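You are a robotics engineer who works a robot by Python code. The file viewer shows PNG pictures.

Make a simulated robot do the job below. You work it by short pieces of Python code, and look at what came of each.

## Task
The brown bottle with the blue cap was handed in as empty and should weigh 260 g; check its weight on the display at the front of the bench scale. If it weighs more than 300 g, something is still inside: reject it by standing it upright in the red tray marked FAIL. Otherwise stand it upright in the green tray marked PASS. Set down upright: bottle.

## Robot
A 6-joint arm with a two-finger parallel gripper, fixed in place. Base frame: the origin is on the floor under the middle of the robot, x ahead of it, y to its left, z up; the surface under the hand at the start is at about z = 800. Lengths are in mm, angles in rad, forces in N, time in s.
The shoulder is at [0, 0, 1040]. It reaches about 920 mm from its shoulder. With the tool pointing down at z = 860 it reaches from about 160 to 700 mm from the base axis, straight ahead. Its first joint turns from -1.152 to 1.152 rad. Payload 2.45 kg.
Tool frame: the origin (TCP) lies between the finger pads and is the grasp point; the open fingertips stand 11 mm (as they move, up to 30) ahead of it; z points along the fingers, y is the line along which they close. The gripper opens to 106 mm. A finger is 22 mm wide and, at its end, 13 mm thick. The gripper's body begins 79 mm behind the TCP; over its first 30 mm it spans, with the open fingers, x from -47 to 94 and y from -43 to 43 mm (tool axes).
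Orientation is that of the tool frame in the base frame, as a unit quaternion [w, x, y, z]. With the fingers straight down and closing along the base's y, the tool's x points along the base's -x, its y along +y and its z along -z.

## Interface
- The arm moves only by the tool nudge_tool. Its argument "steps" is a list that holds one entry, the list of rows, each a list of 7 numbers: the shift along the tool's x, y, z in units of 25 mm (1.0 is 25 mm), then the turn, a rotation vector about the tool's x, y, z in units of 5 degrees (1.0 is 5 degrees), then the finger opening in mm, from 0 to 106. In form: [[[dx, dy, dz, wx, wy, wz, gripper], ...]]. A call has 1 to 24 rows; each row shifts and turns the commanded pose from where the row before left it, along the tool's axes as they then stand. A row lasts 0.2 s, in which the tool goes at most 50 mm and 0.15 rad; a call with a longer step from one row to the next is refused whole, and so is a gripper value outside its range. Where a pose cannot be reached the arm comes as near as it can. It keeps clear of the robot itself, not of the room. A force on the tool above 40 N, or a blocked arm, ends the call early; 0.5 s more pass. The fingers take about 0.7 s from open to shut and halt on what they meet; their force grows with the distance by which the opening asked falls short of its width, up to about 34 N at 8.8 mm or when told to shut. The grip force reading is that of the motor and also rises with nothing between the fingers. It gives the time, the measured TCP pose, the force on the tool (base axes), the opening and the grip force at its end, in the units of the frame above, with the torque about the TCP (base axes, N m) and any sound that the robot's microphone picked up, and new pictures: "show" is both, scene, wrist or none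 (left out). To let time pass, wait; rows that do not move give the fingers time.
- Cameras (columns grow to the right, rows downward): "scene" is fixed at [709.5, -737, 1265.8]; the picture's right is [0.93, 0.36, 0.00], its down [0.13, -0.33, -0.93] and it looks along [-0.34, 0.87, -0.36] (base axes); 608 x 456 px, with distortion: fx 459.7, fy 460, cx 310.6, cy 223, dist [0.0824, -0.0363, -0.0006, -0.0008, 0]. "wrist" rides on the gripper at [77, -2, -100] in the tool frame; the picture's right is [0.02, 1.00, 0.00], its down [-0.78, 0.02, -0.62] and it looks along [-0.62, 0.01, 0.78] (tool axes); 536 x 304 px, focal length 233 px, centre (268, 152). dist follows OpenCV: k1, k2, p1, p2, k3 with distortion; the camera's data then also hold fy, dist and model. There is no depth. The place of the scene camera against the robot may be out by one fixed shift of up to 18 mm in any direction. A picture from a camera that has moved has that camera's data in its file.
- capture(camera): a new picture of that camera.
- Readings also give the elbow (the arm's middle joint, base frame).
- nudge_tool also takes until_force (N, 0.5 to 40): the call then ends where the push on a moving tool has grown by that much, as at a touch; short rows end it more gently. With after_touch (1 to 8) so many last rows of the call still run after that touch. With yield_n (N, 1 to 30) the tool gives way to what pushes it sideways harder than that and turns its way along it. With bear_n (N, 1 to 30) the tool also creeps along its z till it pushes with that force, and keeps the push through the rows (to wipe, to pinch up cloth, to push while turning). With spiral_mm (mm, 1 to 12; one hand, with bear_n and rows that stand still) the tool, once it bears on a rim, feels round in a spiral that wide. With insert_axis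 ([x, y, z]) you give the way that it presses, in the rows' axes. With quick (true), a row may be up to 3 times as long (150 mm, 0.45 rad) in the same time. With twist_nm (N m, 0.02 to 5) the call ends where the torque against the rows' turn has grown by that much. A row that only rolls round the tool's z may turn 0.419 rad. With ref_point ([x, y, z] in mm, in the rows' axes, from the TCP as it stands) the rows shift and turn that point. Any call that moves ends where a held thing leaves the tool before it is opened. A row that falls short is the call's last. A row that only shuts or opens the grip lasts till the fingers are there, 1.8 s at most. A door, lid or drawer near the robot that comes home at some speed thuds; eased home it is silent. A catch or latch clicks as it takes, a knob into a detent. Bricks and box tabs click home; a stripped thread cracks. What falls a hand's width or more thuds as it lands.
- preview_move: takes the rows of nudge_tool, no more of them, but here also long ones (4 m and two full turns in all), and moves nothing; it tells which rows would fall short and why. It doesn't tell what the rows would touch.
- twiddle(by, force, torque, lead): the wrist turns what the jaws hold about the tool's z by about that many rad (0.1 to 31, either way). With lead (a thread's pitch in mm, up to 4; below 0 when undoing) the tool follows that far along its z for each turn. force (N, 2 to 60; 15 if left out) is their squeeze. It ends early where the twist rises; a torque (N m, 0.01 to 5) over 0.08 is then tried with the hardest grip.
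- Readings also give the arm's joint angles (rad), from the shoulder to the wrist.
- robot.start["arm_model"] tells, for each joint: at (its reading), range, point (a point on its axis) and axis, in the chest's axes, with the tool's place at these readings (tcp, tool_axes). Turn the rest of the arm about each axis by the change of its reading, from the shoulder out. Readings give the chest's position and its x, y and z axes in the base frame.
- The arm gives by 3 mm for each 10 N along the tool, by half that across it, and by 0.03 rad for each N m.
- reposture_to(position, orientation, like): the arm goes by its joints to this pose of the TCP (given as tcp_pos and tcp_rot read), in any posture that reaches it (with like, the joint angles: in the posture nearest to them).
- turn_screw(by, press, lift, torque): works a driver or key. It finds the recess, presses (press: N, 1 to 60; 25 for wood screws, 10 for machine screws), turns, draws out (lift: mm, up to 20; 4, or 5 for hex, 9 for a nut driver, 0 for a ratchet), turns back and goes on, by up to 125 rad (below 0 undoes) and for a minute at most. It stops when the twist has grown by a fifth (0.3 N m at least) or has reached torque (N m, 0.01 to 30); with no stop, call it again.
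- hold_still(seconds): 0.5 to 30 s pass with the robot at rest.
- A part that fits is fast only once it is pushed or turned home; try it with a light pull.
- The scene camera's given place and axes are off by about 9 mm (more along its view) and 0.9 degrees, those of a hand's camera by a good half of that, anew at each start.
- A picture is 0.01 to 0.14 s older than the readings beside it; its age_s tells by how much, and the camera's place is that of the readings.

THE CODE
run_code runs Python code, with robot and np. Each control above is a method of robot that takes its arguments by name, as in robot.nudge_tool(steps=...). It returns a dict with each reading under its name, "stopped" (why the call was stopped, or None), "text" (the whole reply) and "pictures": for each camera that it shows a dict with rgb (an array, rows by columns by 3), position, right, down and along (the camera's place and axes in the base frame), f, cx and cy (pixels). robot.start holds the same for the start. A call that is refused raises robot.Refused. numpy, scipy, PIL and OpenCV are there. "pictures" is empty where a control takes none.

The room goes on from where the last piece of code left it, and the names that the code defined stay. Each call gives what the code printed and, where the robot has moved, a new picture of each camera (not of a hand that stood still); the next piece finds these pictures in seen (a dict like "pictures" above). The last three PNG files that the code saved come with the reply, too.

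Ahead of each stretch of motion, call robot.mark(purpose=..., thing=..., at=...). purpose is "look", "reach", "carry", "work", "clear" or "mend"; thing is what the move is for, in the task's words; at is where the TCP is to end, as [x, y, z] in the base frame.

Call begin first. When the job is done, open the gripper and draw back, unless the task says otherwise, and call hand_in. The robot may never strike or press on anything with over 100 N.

Request:
begin()

```text
The code runs in /workdir/runs/start0.
time_s: 0.0
tcp_pos: [286.7, 143.6, 1260.1]
tcp_rot: [0.0, 0.001, 1.0, 0.0]
wrist_force: [-0.5, 0.6, -0.2]
ft_torque: [-0.01, -0.01, 0.0]
grip_width: 106.1
finger_force: 0.0
joint angles: [-0.466, -0.113, 0.0, 1.084, 0.0, 1.569, 0.464]
elbow: [-32.8, -15.4, 1350.3]
chest position: [-0.1, 0.6, 1040.0]
chest axes: [[1.0, 0.0004, 0.0], [-0.0004, 1.0, 0.0], [0.0, 0.0, 1.0]]
at 0 s; pictures: scene, wrist
```

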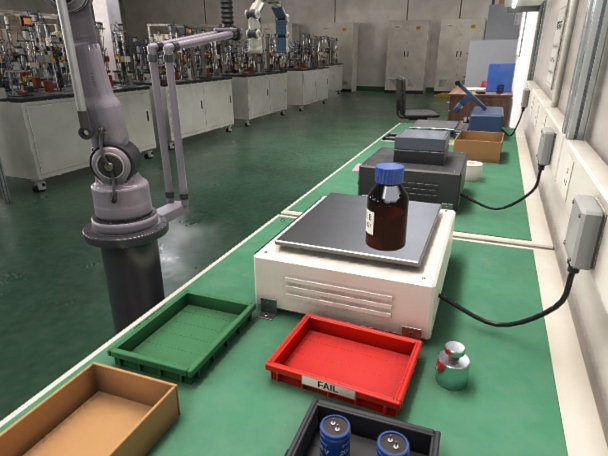

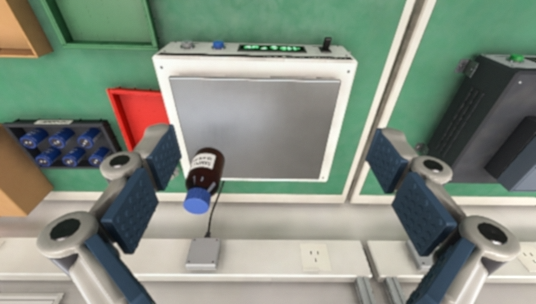

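```python
from PIL import Image
import cv2
print({k:(v if k not in('pictures',) else None) for k,v in robot.start.items()})
P=robot.start['pictures']
for k,v in P.items():
    print(k,{a:b for a,b in v.items() if a!='rgb'})
def save(im,name,box=None,s=3):
    I=Image.fromarray(im)
    if box: I=I.crop(box)
    I=I.resize((int(I.width*s),int(I.height*s)),Image.LANCZOS); I.save(name)
save(P['scene']['rgb'],'s.png',s=2.5)
save(P['wrist']['rgb'],'w.png',s=3)
save(P['wrist']['rgb'],'w2.png',(150,20,370,80),s=7)
```

```text
{'stopped': None, 'text': 'time_s: 0.0\ntcp_pos: [286.7, 143.6, 1260.1]\ntcp_rot: [0.0, 0.001, 1.0, 0.0]\nwrist_force: [-0.5, 0.6, -0.2]\nft_torque: [-0.01, -0.01, 0.0]\ngrip_width: 106.1\nfinger_force: 0.0\njoint angles: [-0.466, -0.113, 0.0, 1.084, 0.0, 1.569, 0.464]\nelbow: [-32.8, -15.4, 1350.3]\nchest position: [-0.1, 0.6, 1040.0]\nchest axes: [[1.0, 0.0004, 0.0], [-0.0004, 1.0, 0.0], [0.0, 0.0, 1.0]]', 'time_s': 0.0, 'tcp_pos': [286.7, 143.6, 1260.1], 'tcp_rot': [0.0, 0.001, 1.0, 0.0], 'wrist_force': [-0.5, 0.6, -0.2], 'ft_torque': [-0.01, -0.01, 0.0], 'grip_width': 106.1, 'finger_force': 0.0, 'joint angles': [-0.466, -0.113, 0.0, 1.084, 0.0, 1.569, 0.464], 'elbow': [-32.8, -15.4, 1350.3], 'chest position': [-0.1, 0.6, 1040.0], 'chest axes': [[1.0, 0.0004, 0.0], [-0.0004, 1.0, 0.0], [0.0, 0.0, 1.0]], 'pictures': None, 'arm_model': {'at': [-0.4653, -0.11292, 0.0, 1.0835, 0.0, 1.56975, 0.46496], 'range': [[-1.11701, 1.11701], [-0.90757, 1.46608], [0.0, 0.0], [0.48869, 2.9147], [-2.86234, 2.86234], [-2.00713, 2.00713], [-3.00197, 3.00197]], 'point': [[0.0, 0.0, -115.0], [0.0, 0.0, 0.0], [-9.4, -4.7, 93.0], [-31.4, -15.8, 310.0], [196.0, 98.4, 444.9], [285.4, 143.3, 444.9], [285.5, 143.3, 380.9]], 'axis': [[0.0, 0.0, -1.0], [0.0, 0.0, 0.0], [0.0, 0.0, 0.0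], [0.0, 0.0, 0.0], [0.8937, 0.4487, 0.0], [-0.4487, 0.8937, -0.0001], [0.0009, 0.0004, -1.0]], 'slides': [False, False, False, False, False, False, False], 'tcp': [285.6, 143.4, 218.9], 'tool_axes': [[-1.0, -0.0004, -0.0009], [-0.0004, 1.0, 0.0004], [0.0009, 0.0004, -1.0]]}}
scene {'position': array([ 709.5, -737. , 1265.8]), 'right': array([0.9313, 0.3642, 0.    ]), 'down': array([ 0.1306, -0.3341, -0.9335]), 'along': array([-0.34  ,  0.8693, -0.3587]), 'f': 459.7, 'cx': 310.6, 'cy': 223.0, 'fy': 460.0, 'dist': array([ 0.0824, -0.0363, -0.0006, -0.0008,  0.    ]), 'model': 'radial', 'age_s': 0.082}
wrist {'position': array([ 208.2,  142. , 1357.3]), 'right': array([-2.100e-02,  9.998e-01,  8.000e-04]), 'down': array([0.7829, 0.0159, 0.6218]), 'along': array([ 0.6217,  0.0137, -0.7831]), 'f': 232.9, 'cx': 268.0, 'cy': 152.0, 'age_s': 0.017}
at 0 s; pictures: s.png, w.png, w2.png
```

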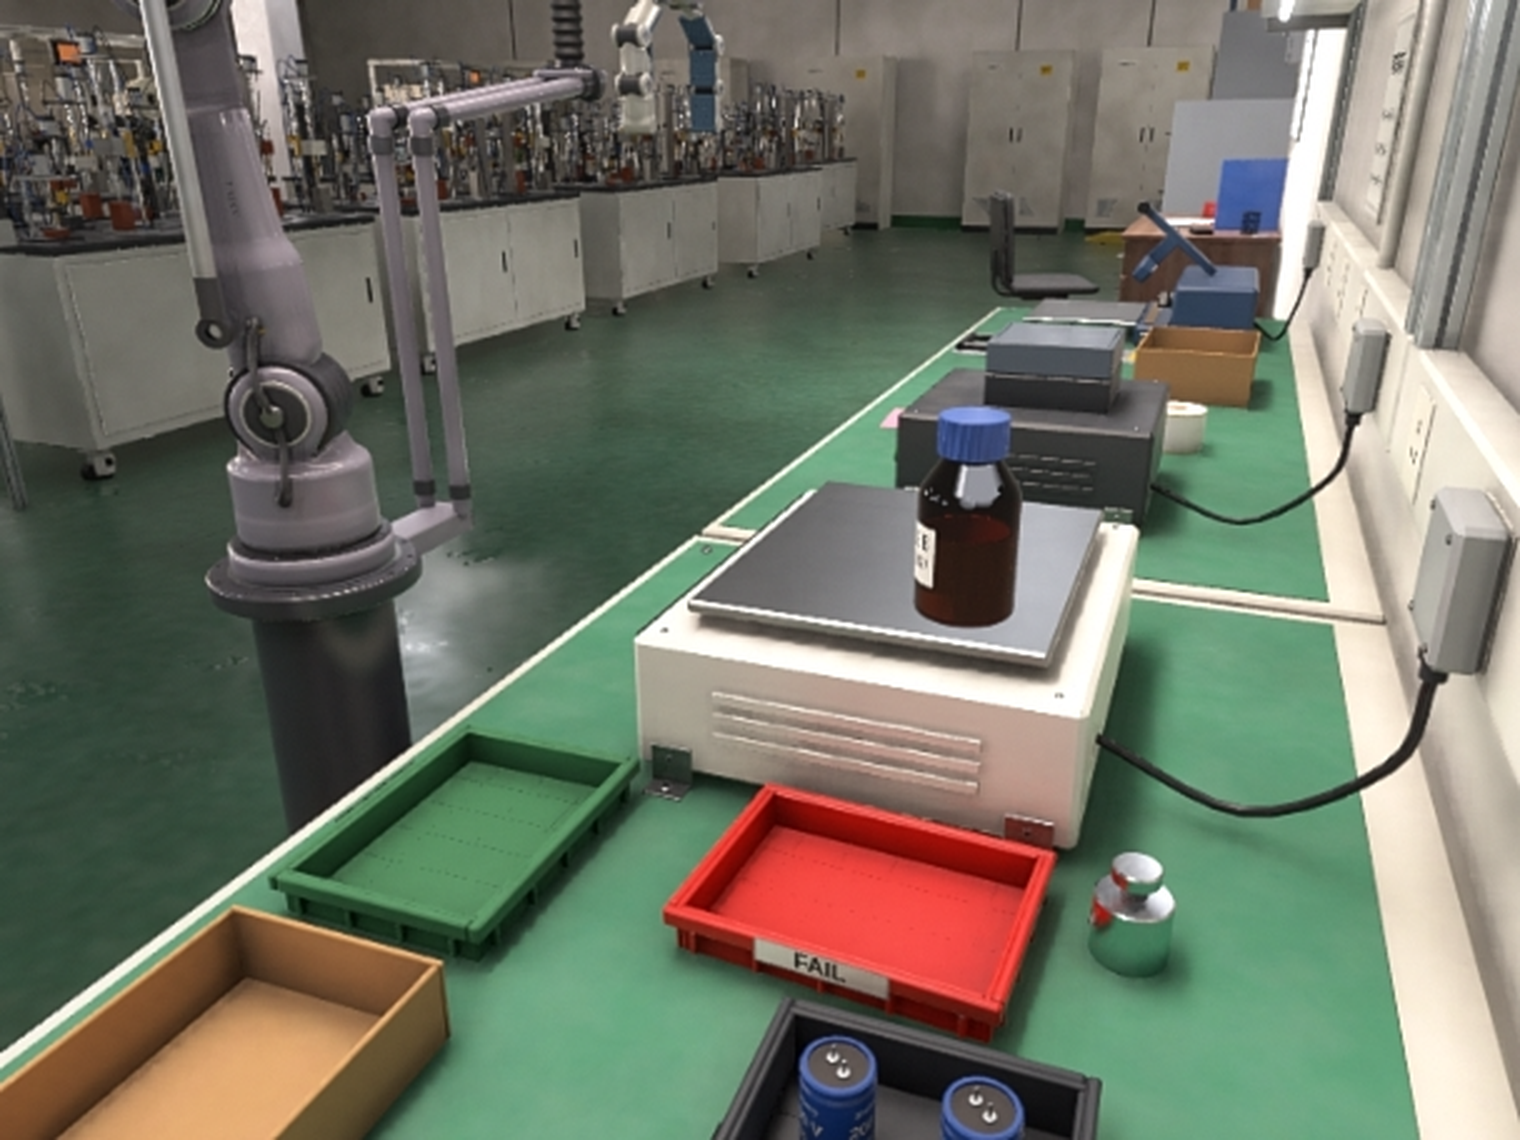

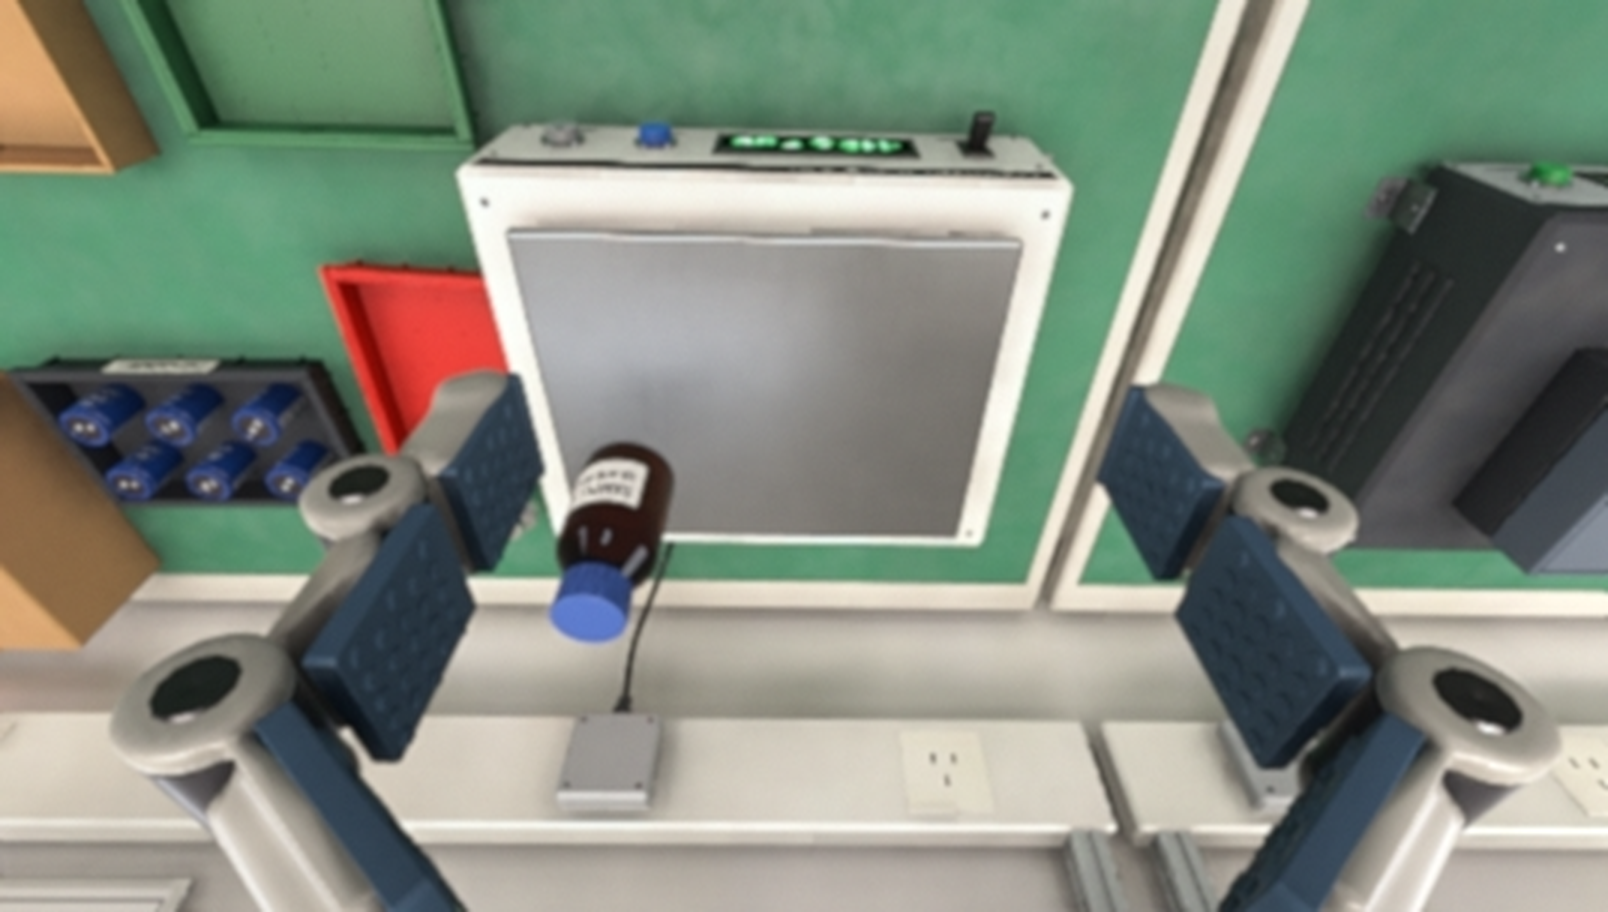

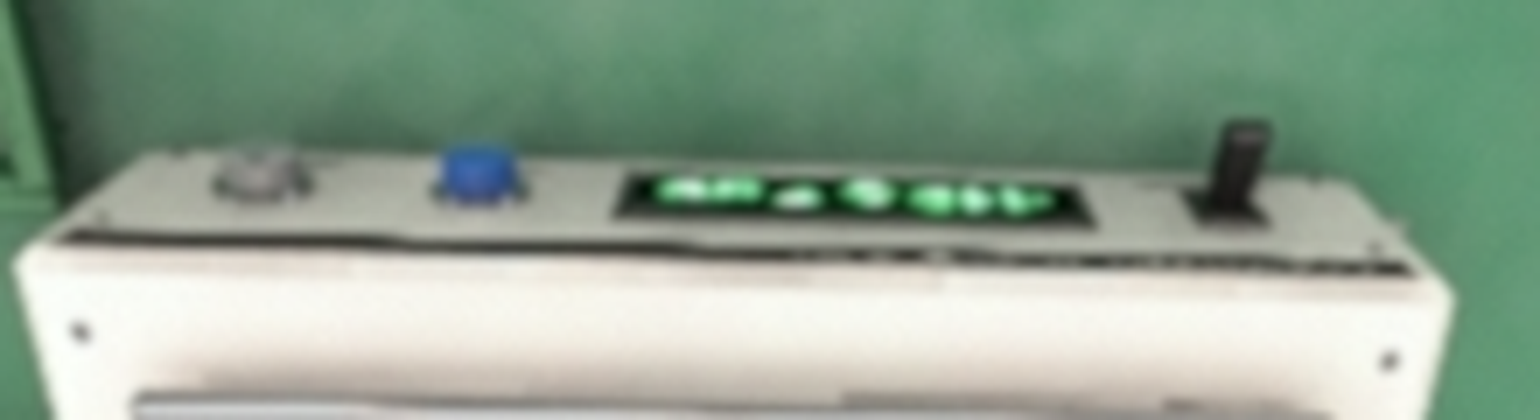

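```python
def ray(c,u,v):
    if 'dist' in c:
        K=np.array([[c['f'],0,c['cx']],[0,c['fy'],c['cy']],[0,0,1]])
        x,y=cv2.undistortPoints(np.array([[[u,v]]],float),K,np.array(c['dist']))[0,0]
    else: x,y=(u-c['cx'])/c['f'],(v-c['cy'])/c['f']
    d=np.array(c['along'])+x*np.array(c['right'])+y*np.array(c['down'])
    return np.array(c['position'],float),d/np.linalg.norm(d)
def tri(*rs):
    A=np.zeros((3,3));b=np.zeros(3)
    for o,d in rs:
        M=np.eye(3)-np.outer(d,d);A+=M;b+=M@o
    p=np.linalg.solve(A,b)
    return p.round(1),[round(float(np.linalg.norm(np.cross(p-o,d))),1) for o,d in rs]
def onz(c,u,v,z):
    o,d=ray(c,u,v);return (o+d*(z-o[2])/d[2]).round(1)
def proj(c,p):
    q=np.array(p,float)-c['position'];x,y,z=q@c['right'],q@c['down'],q@c['along'];x/=z;y/=z
    if 'dist' in c:
        k1,k2,p1,p2,k3=c['dist'];r=x*x+y*y;f=1+k1*r+k2*r*r
        x,y=x*f+2*p1*x*y+p2*(r+2*x*x),y*f+p1*(r+2*y*y)+2*p2*x*y
    return np.array([c['cx']+c['f']*x,c['cy']+c.get('fy',c['f'])*y])
S,W=P['scene'],P['wrist']
def s(u,v):return ray(S,u/2.5-.5,v/2.5-.5)
def w(u,v):return ray(W,u/3-.5,v/3-.5)
for n,a,b in [('captop',(975,416),(589,614)),('plate FR',(690,603),(510,234)),('plate FL',(826,484),(1020,241)),('plate BL',(1102,510),(957,537)),('screw FR',(665,630),(484,203)),('body FR',(637,640),(459,174)),('red corner',(667,912),(321,268)),('green c',(637,765),(472,146)),('green c2',(478,935),(190,137)),('box',(443,962),(112,172)),('black',(787,1000),(320,363))]:
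    print(n,tri(s(*a),w(*b)))
print('TCP in scene',proj(S,[286.7,143.6,1260.1])*2.5, proj(S,[286.7,143.6-53,1249])*2.5,proj(S,[286.7,143.6+53,1249])*2.5)
save(S['rgb'],'s.png',(340,150,440,270),s=9)
save(S['rgb'],'s2.png',(250,290,490,430),s=6)
save(W['rgb'][::-1,::-1].copy(),'w2.png',(536-310,304-60,536-234,304-38),s=12)
```

```text
captop (array([ 557.3,   15. , 1077.7]), [0.1, 0.1])
plate FR (array([369.7, -37.7, 933.8]), [2.6, 2.6])
plate FL (array([366.5, 277. , 934.3]), [3.4, 3.4])
plate BL (array([623.3, 278.5, 937.4]), [0.9, 0.9])
screw FR (array([357.2, -55.8, 917.5]), [2.0, 2.0])
body FR (array([341.3, -68.9, 912.4]), [2.2, 2.2])
red corner (array([ 444.2, -238.2,  827.7]), [0.3, 0.3])
green c (array([349.3, -94.6, 824.9]), [0.9, 0.9])
green c2 (array([ 349.3, -292.1,  825.3]), [1.6, 1.6])
box (array([ 366.1, -340.1,  849.4]), [0.0, 0.0])
black (array([ 534.2, -276.8,  825.1]), [0.7, 0.7])
TCP in scene [683.14259267 117.92636735] [652.84976501 134.38835858] [711.42086308 132.31655094]
at 0 s; pictures: s.png, s2.png, w2.png
```

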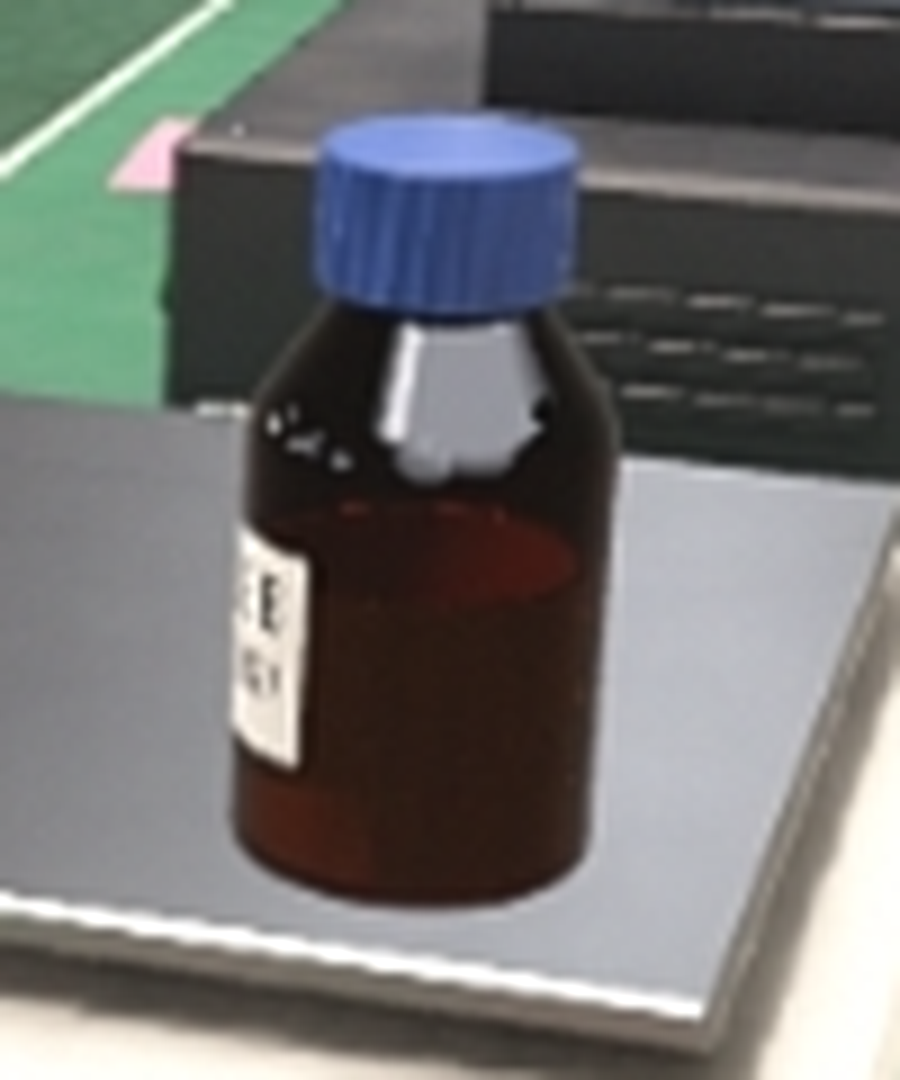

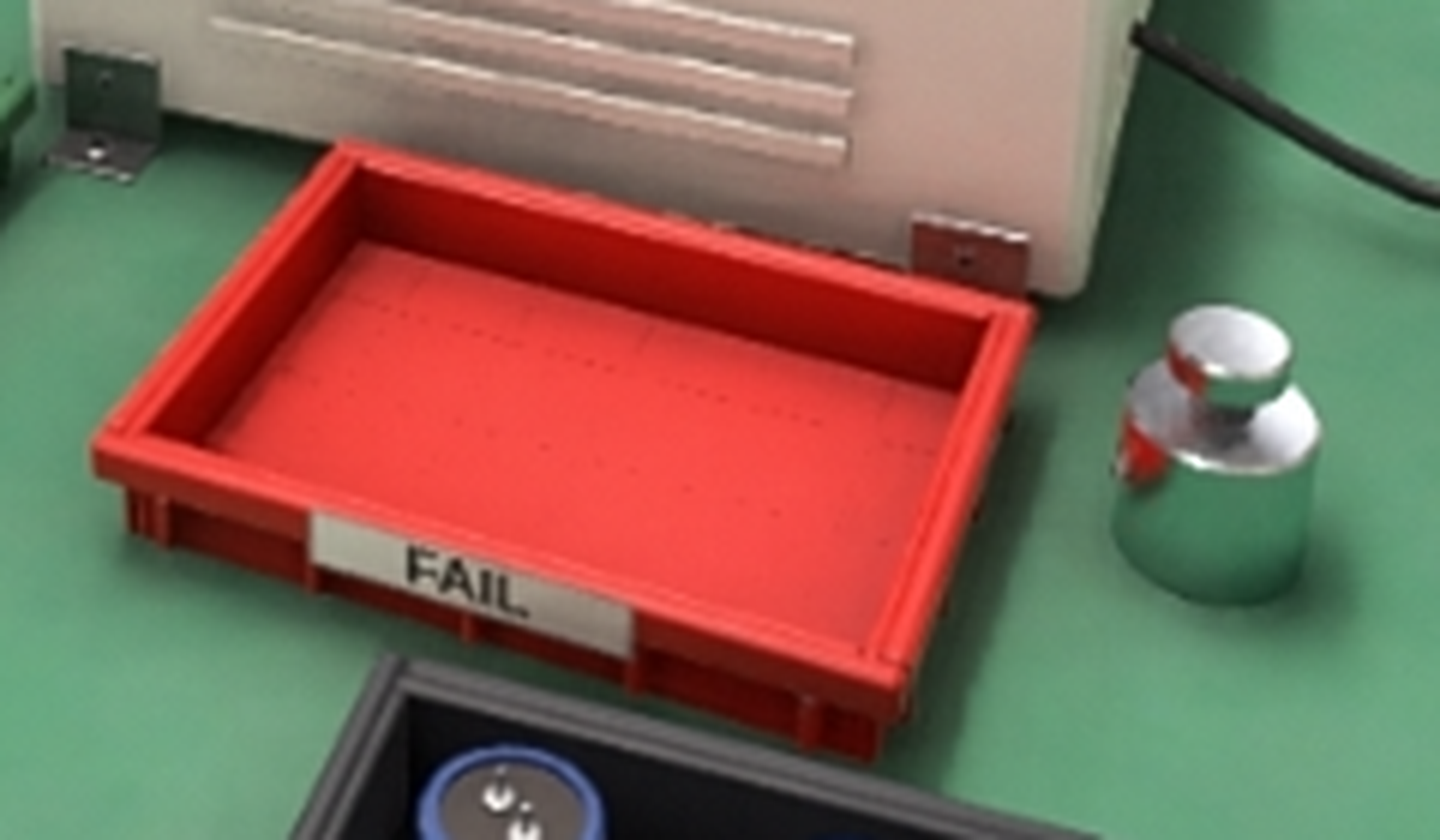

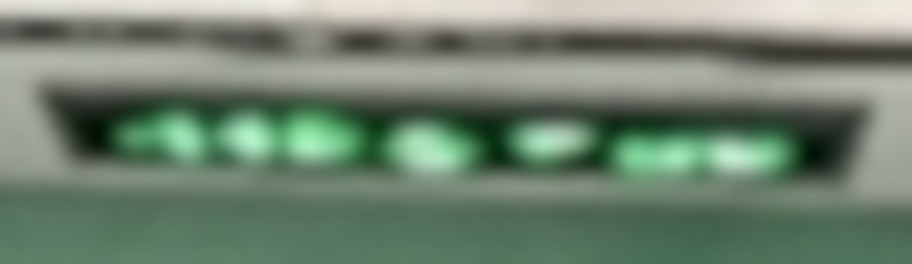

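```python
for z in (850,880,900,925): print(z,proj(S,[0,0,z])*2.5)
for z in (870,890,910): print(z,onz(S,460/2.5,515/2.5,z),onz(S,425/2.5,505/2.5,z))
print('wristcam',proj(S,W['position'])*2.5)
save(S['rgb'],'s.png',(40,0,320,260),s=5)
from scipy.spatial.transform import Rotation as Rot
def q2R(q): return Rot.from_quat([q[1],q[2],q[3],q[0]])
cmd={'p':np.array(robot.start['tcp_pos'],float),'R':q2R(robot.start['tcp_rot'])}
def rows_for(pts,Rs,gs,p=None,R=None):
    p=cmd['p'].copy() if p is None else p; R=cmd['R'] if R is None else R; out=[]
    for q,Q,g in zip(pts,Rs,gs):
        d=R.inv().apply(np.array(q)-p)/25; w_=(R.inv()*Q).as_rotvec()/np.radians(5)
        out.append([float(x) for x in d]+[float(x) for x in w_]+[float(g)]); p=np.array(q,float);R=Q
    return out
R0=cmd['R']
pts=[[230,130,1020],[400,70,1130],[557,15,1130],[557,15,1074],[557,15,1110],[540,-170,1110],[540,-170,940]]
print(robot.preview_move(steps=[rows_for(pts,[R0]*len(pts),[106]*len(pts))])['text'])
```

```text
850 [333.84734157 612.99099208]
880 [329.1231507  581.63905711]
900 [325.88961441 560.36289127]
925 [321.74908591 533.32897178]
870 [-21.8 216.8 870. ] [-76.4 230.9 870. ]
890 [ 15.1 168.6 890. ] [-36.7 182.  890. ]
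910 [ 52.1 120.4 910. ] [  3.  133.1 910. ]
wristcam [585.42879312 -21.21968172]
every row is in reach
at 0 s; pictures: scene, wrist, s.png
```

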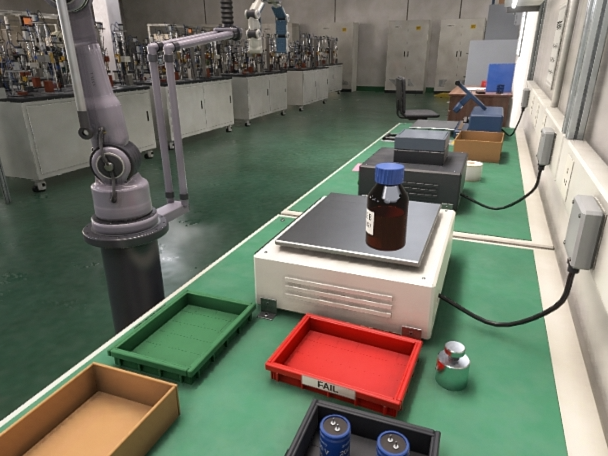

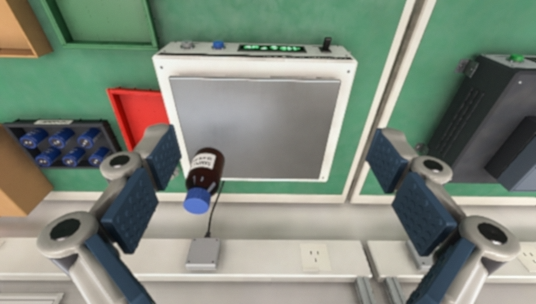

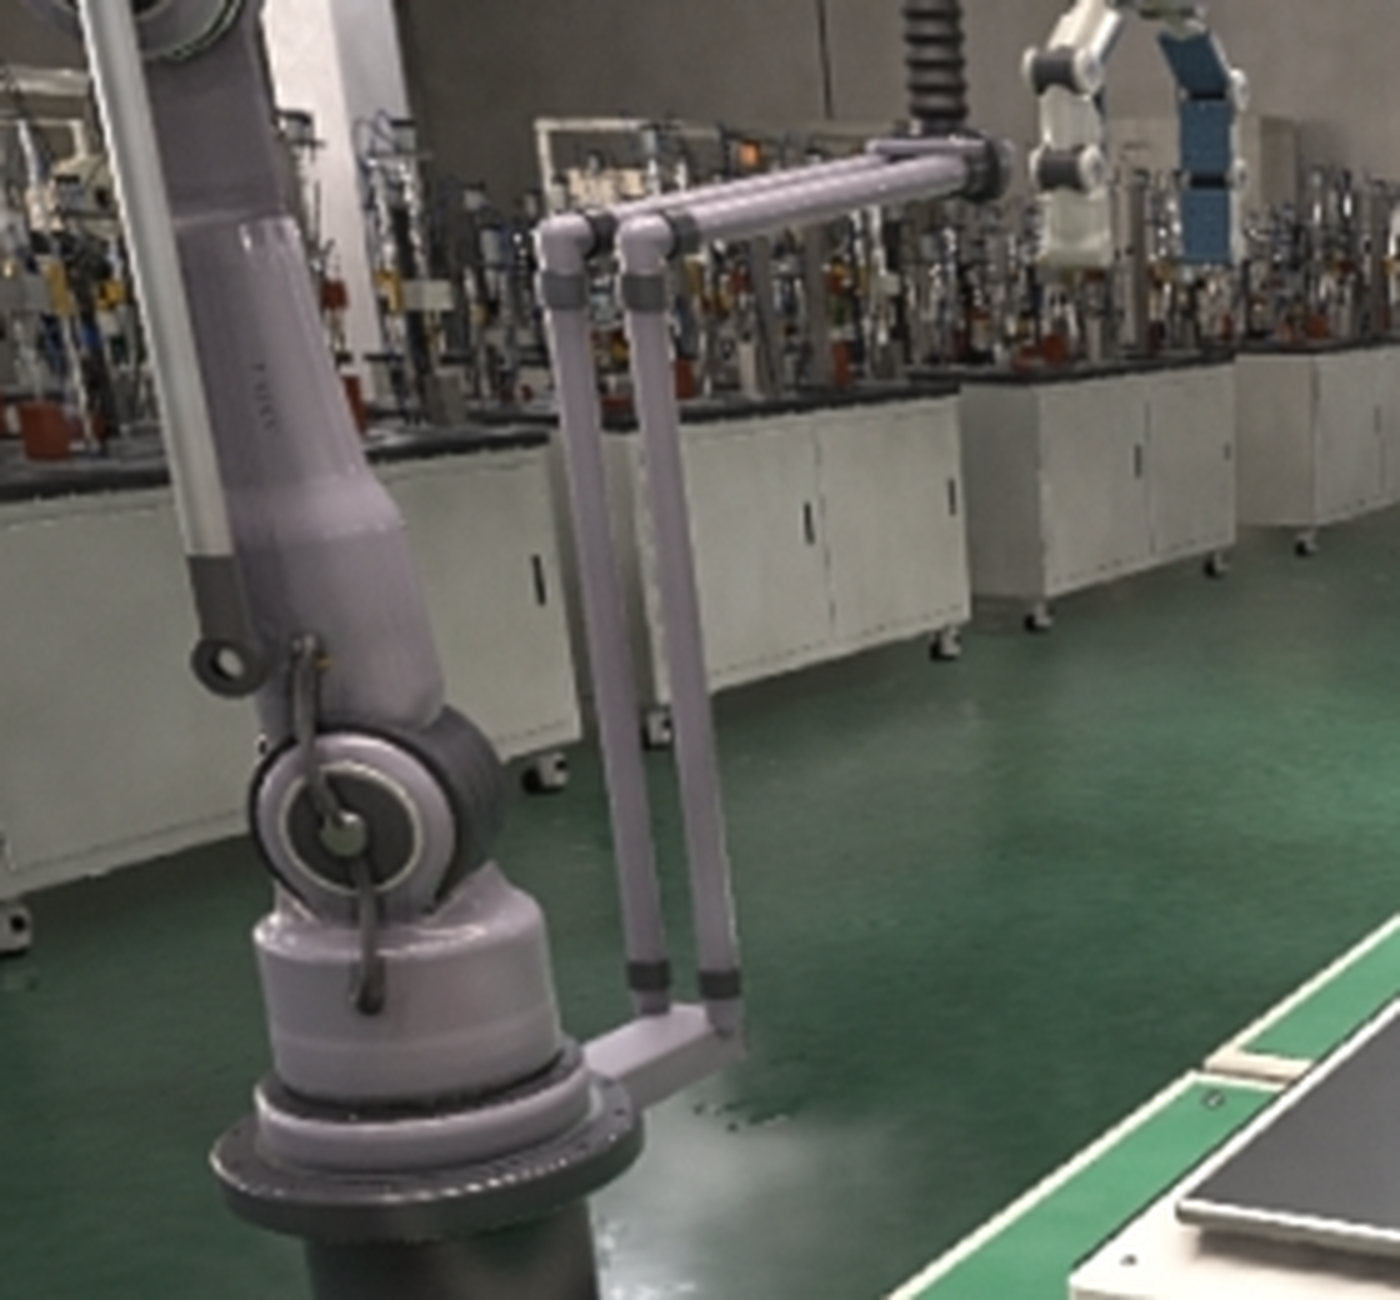

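```python
from scipy.interpolate import CubicSpline
def path(way,vmax=42,nmin=3):
    way=np.array([cmd['p']]+[list(x) for x in way],float)
    if len(way)==2: dense=np.linspace(way[0],way[1],200)
    else:
        # rounded polyline (Bezier through control points)
        from math import comb
        t=np.linspace(0,1,400)[:,None];n=len(way)-1
        dense=sum(comb(n,i)*t**i*(1-t)**(n-i)*way[i] for i in range(n+1))
    L=np.r_[0,np.cumsum(np.linalg.norm(np.diff(dense,axis=0),axis=1))]
    n=max(nmin,int(np.ceil(1.5*L[-1]/vmax)))
    u=np.arange(1,n+1)/n; u=3*u**2-2*u**3
    return np.array([np.interp(u*L[-1],L,dense[:,k]) for k in range(3)]).T,u
def go(pts,gs,Rs=None,**kw):
    Rs=Rs or [cmd['R']]*len(pts)
    if np.isscalar(gs): gs=[gs]*len(pts)
    r=robot.nudge_tool(steps=[rows_for(pts,Rs,gs)],**kw)
    if r['stopped']: cmd['p']=np.array(r['tcp_pos'],float)
    else: cmd['p']=np.array(pts[-1],float);cmd['R']=Rs[-1]
    print(r['text']);return r
tgt=[235,105,1030]
robot.mark(purpose='look',thing='display at the front of the bench scale',at=tgt)
pts,u=path([[275,110,1180],tgt])
r=go(pts,106,show='both')
W1=r['pictures']['wrist']
save(W1['rgb'][::-1,::-1].copy(),'w.png',s=3)
```

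```text
time_s: 2.3
tcp_pos: [234.4, 105.7, 1029.7]
tcp_rot: [0.0, 0.001, 1.0, 0.0]
wrist_force: [-0.5, -0.4, 1.4]
ft_torque: [0.02, 0.04, -0.01]
grip_width: 106.1
finger_force: 0.0
joint angles: [-0.424, -0.401, 0.0, 1.824, 0.0, 1.569, 0.424]
elbow: [-110.2, -50.1, 1326.9]
joints allow a turn about the tool's z of: [2.443, -3.316]
chest position: [-0.1, 0.6, 1040.0]
chest axes: [[1.0, 0.0, 0.0], [0.0, 1.0, 0.0], [0.0, 0.0, 1.0]]
at 2 s; pictures: scene, wrist, w.png
```

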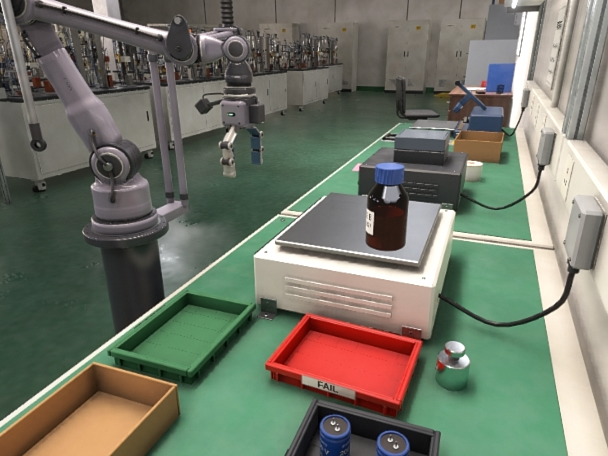

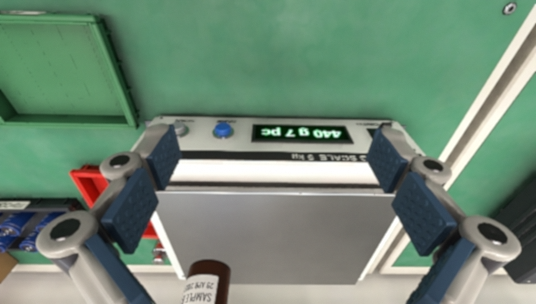

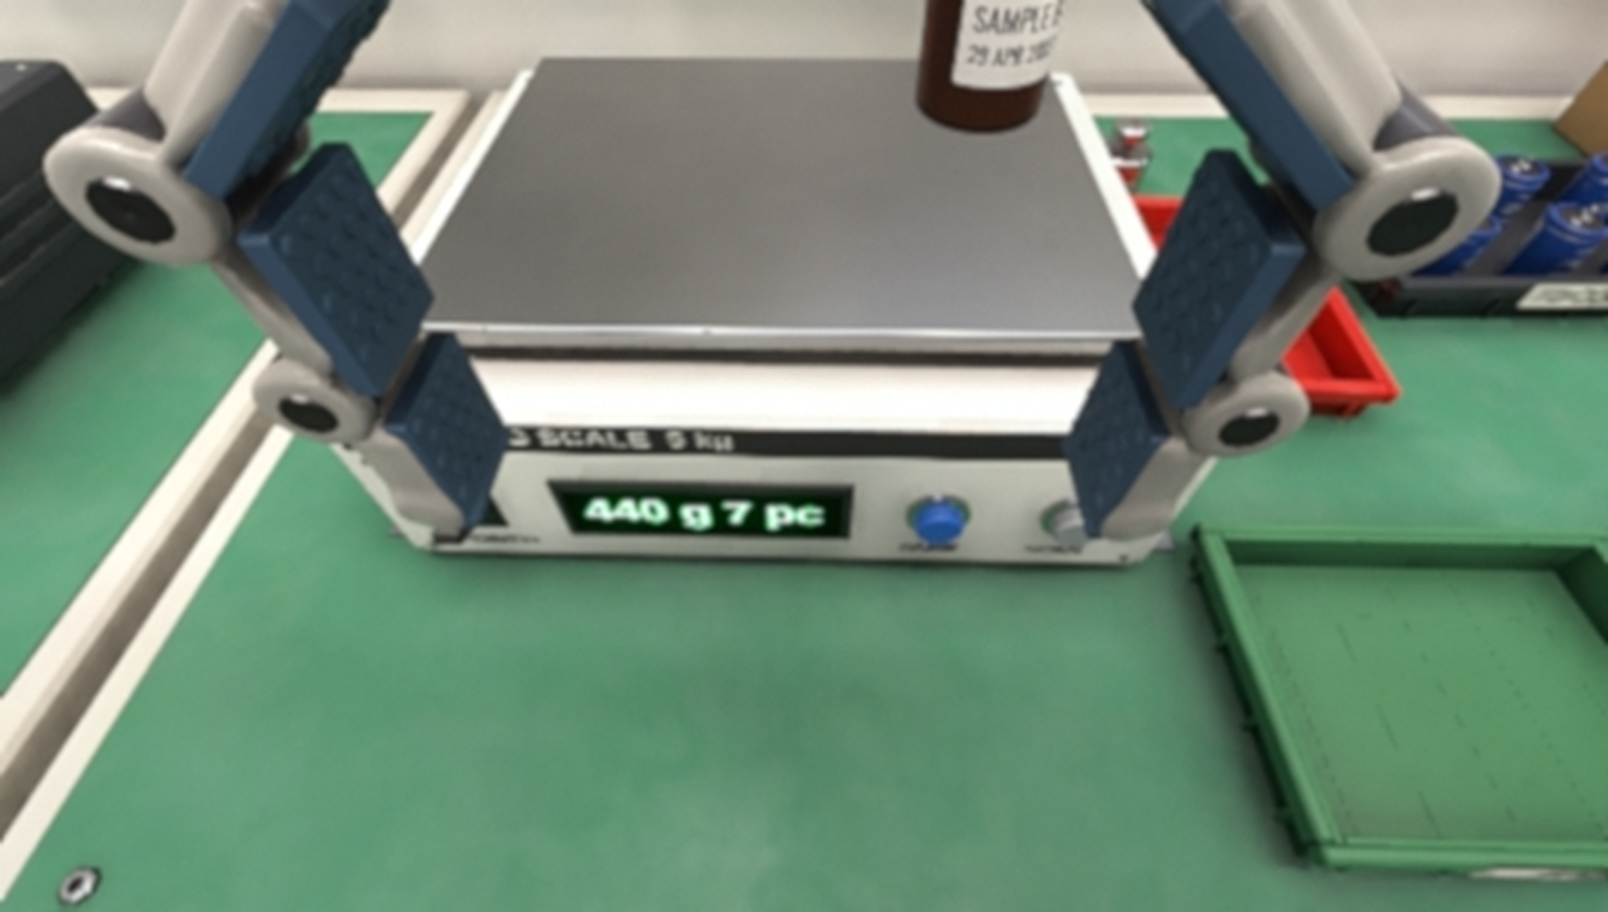

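```python
S1=r['pictures']['scene']
print({a:b for a,b in W1.items() if a!='rgb'})
save(W1['rgb'],'w.png',s=3)
save(W['rgb'],'w2.png',(90,70,250,230),s=7)
save(S1['rgb'],'s.png',(180,70,300,190),s=8)
print(proj(S1,r['tcp_pos']), (proj(S1,np.array(r['tcp_pos'])+[0,-53,-11])-[180,70]+.5)*8,(proj(S1,np.array(r['tcp_pos'])+[0,53,-11])-[180,70]+.5)*8)
```

```text
{'position': array([ 158.2,  102.7, 1128.7]), 'right': array([-0.0221,  0.9998,  0.0016]), 'down': array([0.7822, 0.0163, 0.6229]), 'along': array([ 0.6226,  0.0151, -0.7823]), 'f': 232.9, 'cx': 268.0, 'cy': 152.0, 'age_s': 0.041}
[246.71972543 164.90619046] [438.60155551 852.52695314] [632.05900489 759.40858939]
at 2 s; pictures: w.png, w2.png, s.png
```

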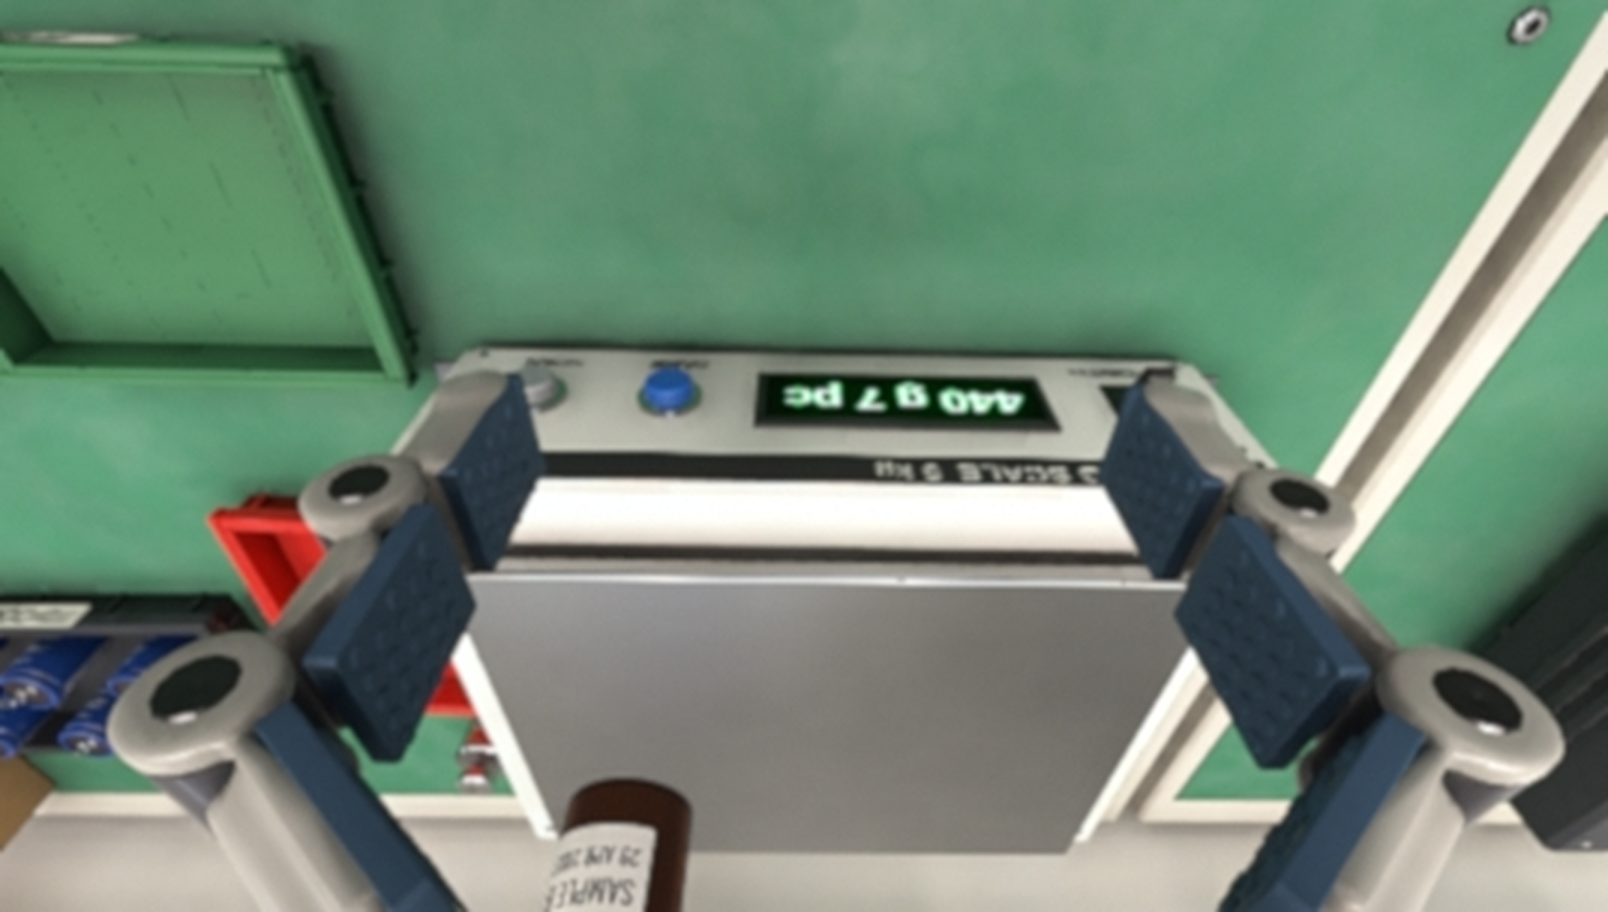

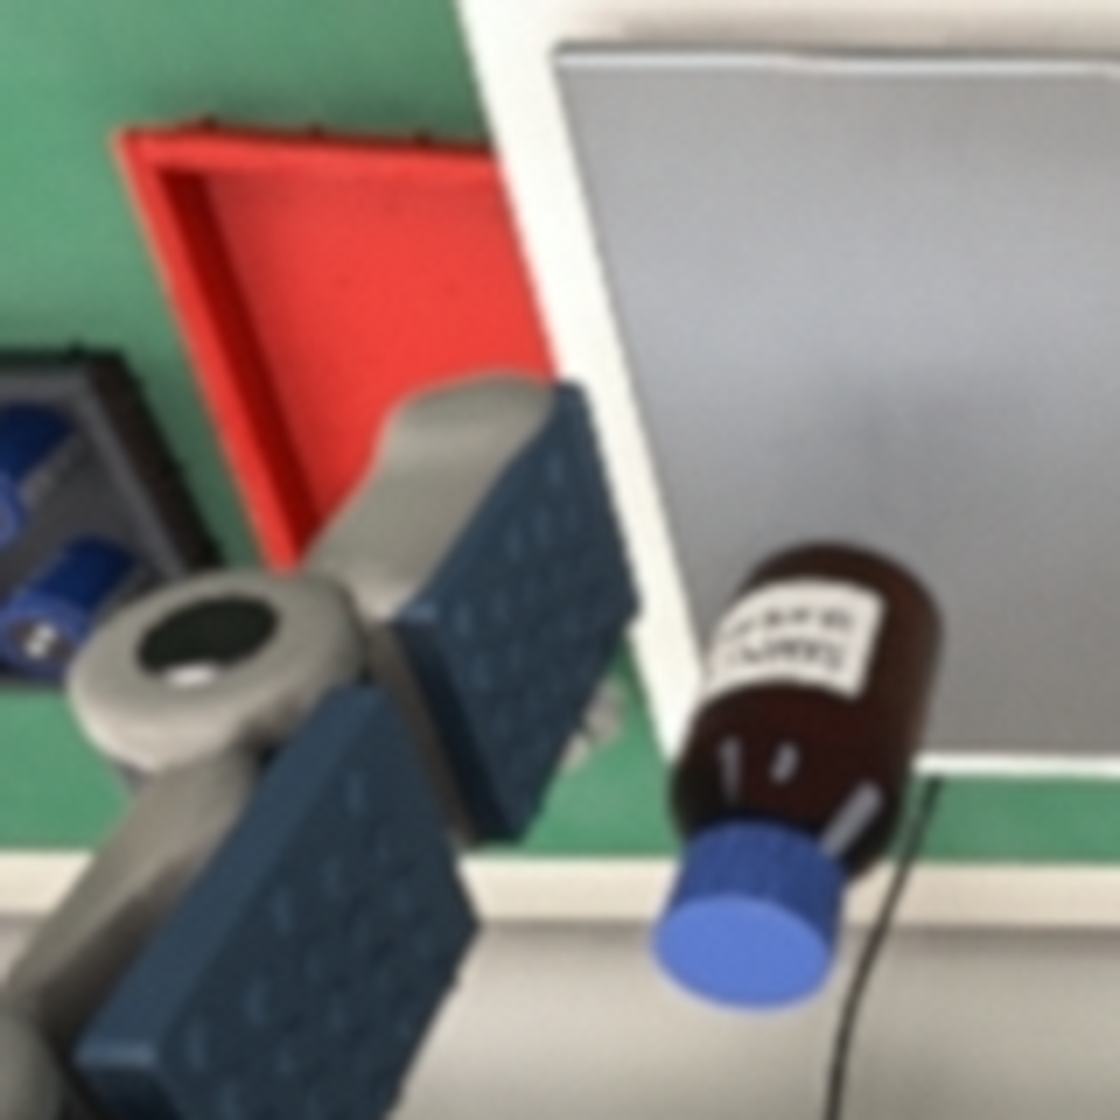

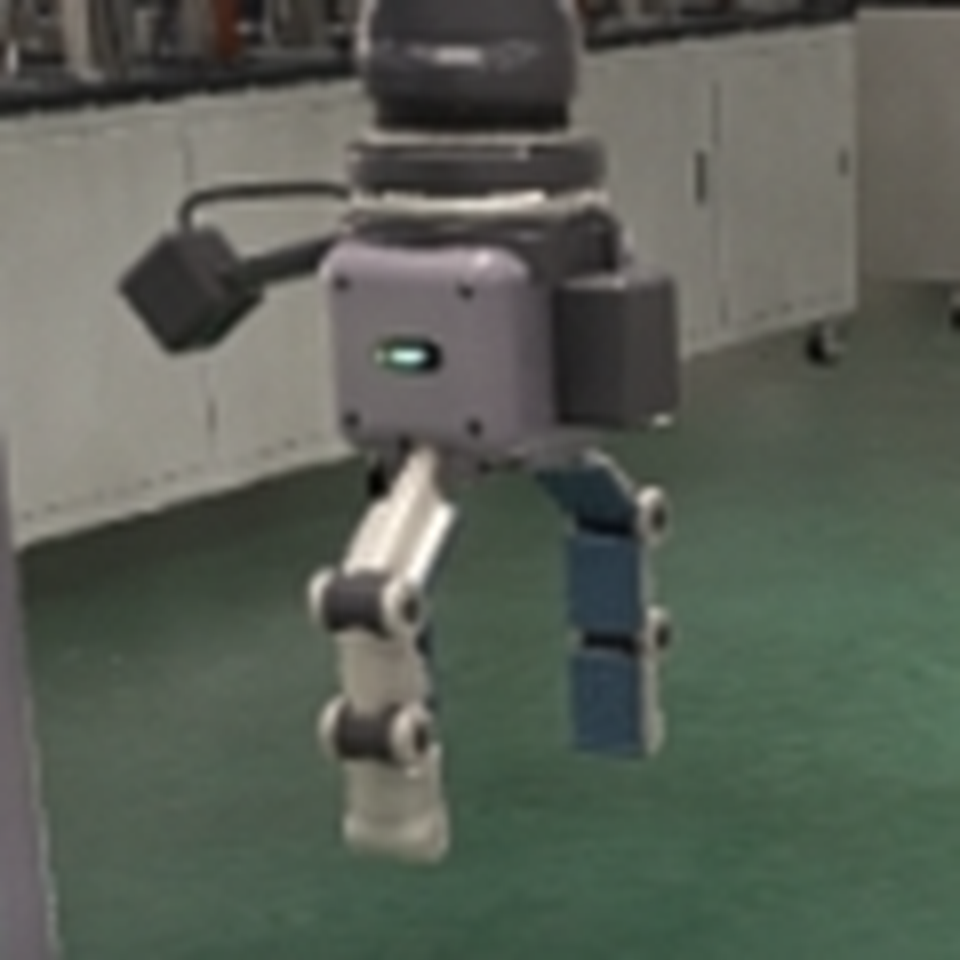

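```python
def w1(u,v):return ray(W1,u/3-.5,v/3-.5)
def wz(u,v):return ray(W,90+u/7-.5,70+v/7-.5)
for n,a,b in [('red corner',wz(115,135),w1(209,518)),('green c',w(472,147),w1(410,384)),('plate BL',w(957,537),w1(1068,853)),('disp TL',w(917,158),w1(1059,430)),('disp TR',w(713,153),w1(755,424)),('bottle front bottom',wz(835,541),w1(632,779))]:
    print(n,tri(a,b))
def sb(u,v):return ray(S,340+u/9-.5,150+v/9-.5)
print('cap',tri(sb(450,146),wz(742,953)))
D=np.linalg.norm(np.array([557,15,1078])-S['position'])
a=sb(320,160)[1];b=sb(580,165)[1];print('cap dia',np.linalg.norm(a-b)*D)
D2=np.linalg.norm(np.array([557,15,940])-S['position'])
a=sb(233,830)[1];b=sb(592,830)[1];print('body dia',np.linalg.norm(a-b)*D2)
for z in (1078,1053,1050,1020,935): print(z,(proj(S,[557,15,z])-[340,150]+.5)*9,(proj(S,[557+5,15-24,z])-[340,150]+.5)*9)
def st(u,v):return ray(S,250+u/6-.5,290+v/6-.5)
def oz(r_,z):o,d=r_;return (o+d*(z-o[2])/d[2]).round(1)
for uv in [(95,442),(340,142),(1035,308),(905,690)]: print(oz(st(*uv),828))
for uv in [(365,240),(955,392)]: print([oz(st(*uv),z) for z in (800,803,806)])
print('weight',oz(st(1210,545),800))
```

```text
red corner (array([ 439.2, -230.5,  839.2]), [1.0, 1.0])
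green c (array([347.9, -88.1, 837.1]), [0.9, 0.9])
plate BL (array([621.3, 277.9, 940.7]), [0.0, 0.0])
disp TL (array([335.7, 217.2, 883.6]), [0.1, 0.1])
disp TR (array([335.7,  85.3, 882.9]), [0.2, 0.2])
bottle front bottom (array([522.8,  18.6, 945.7]), [0.9, 0.9])
cap (array([ 558.2,   14.3, 1079. ]), [1.0, 1.0])
cap dia 47.56557608774369
body dia 69.96056362306778
1078 [447.99105811 146.21959801] [446.57911733 178.82241912]
1053 [439.45652193 276.38343549] [437.83684112 312.40842729]
1050 [438.45279817 291.78795586] [436.80927557 328.21253744]
1020 [428.64663822 443.40206857] [426.77659801 483.70053816]
935 [402.95989275 850.87174874] [400.54885824 901.08684797]
[ 442.2 -236.6  828. ]
[447.9 -89.4 828. ]
[648.5 -96.3 828. ]
[ 643.  -246.4  828. ]
[array([457.6, -94.2, 800. ]), array([459.2, -98.4, 803. ]), array([ 460.9, -102.5,  806. ])]
[array([ 630.4, -101.3,  800. ]), array([ 630.9, -105.4,  803. ]), array([ 631.4, -109.5,  806. ])]
weight [ 699.1 -137.8  800. ]
at 2 s; pictures: none, as the robot has not moved
```

```python
tgt=[553,15,1130]
robot.mark(purpose='reach',thing='brown bottle with the blue cap',at=[556,15,1076])
pts,u=path([[340,70,1140],[480,15,1165],tgt])
print(pts.round())
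r=go(pts,list(106-(106-78)*u),show='both')
W2=r['pictures']['wrist'];S2=r['pictures']['scene']
save(W2['rgb'],'w.png',s=3)
save(S2['rgb'],'s.png',(330,90,450,260),s=7)
```

```text
[[ 239.  104. 1034.]
 [ 249.  100. 1044.]
 [ 265.   95. 1059.]
 [ 288.   87. 1076.]
 [ 315.   78. 1094.]
 [ 346.   67. 1112.]
 [ 380.   55. 1126.]
 [ 416.   44. 1137.]
 [ 451.   33. 1143.]
 [ 484.   25. 1145.]
 [ 512.   19. 1142.]
 [ 534.   16. 1137.]
 [ 548.   15. 1132.]
 [ 553.   15. 1130.]]
time_s: 5.6
tcp_pos: [551.3, 15.3, 1129.2]
tcp_rot: [0.001, -0.002, 1.0, 0.001]
wrist_force: [-0.3, -1.1, 0.1]
ft_torque: [0.01, 0.0, 0.02]
grip_width: 78.9
finger_force: 0.0
joint angles: [-0.028, 0.574, 0.0, 1.384, 0.003, 1.571, 0.024]
elbow: [171.9, 6.2, 1303.5]
joints allow a turn about the tool's z of: [2.967, -2.967]
chest position: [-0.1, 0.6, 1040.0]
chest axes: [[1.0, 0.0, 0.0], [0.0, 1.0, 0.0], [0.0, 0.0, 1.0]]
at 6 s; pictures: scene, wrist, w.png, s.png
```

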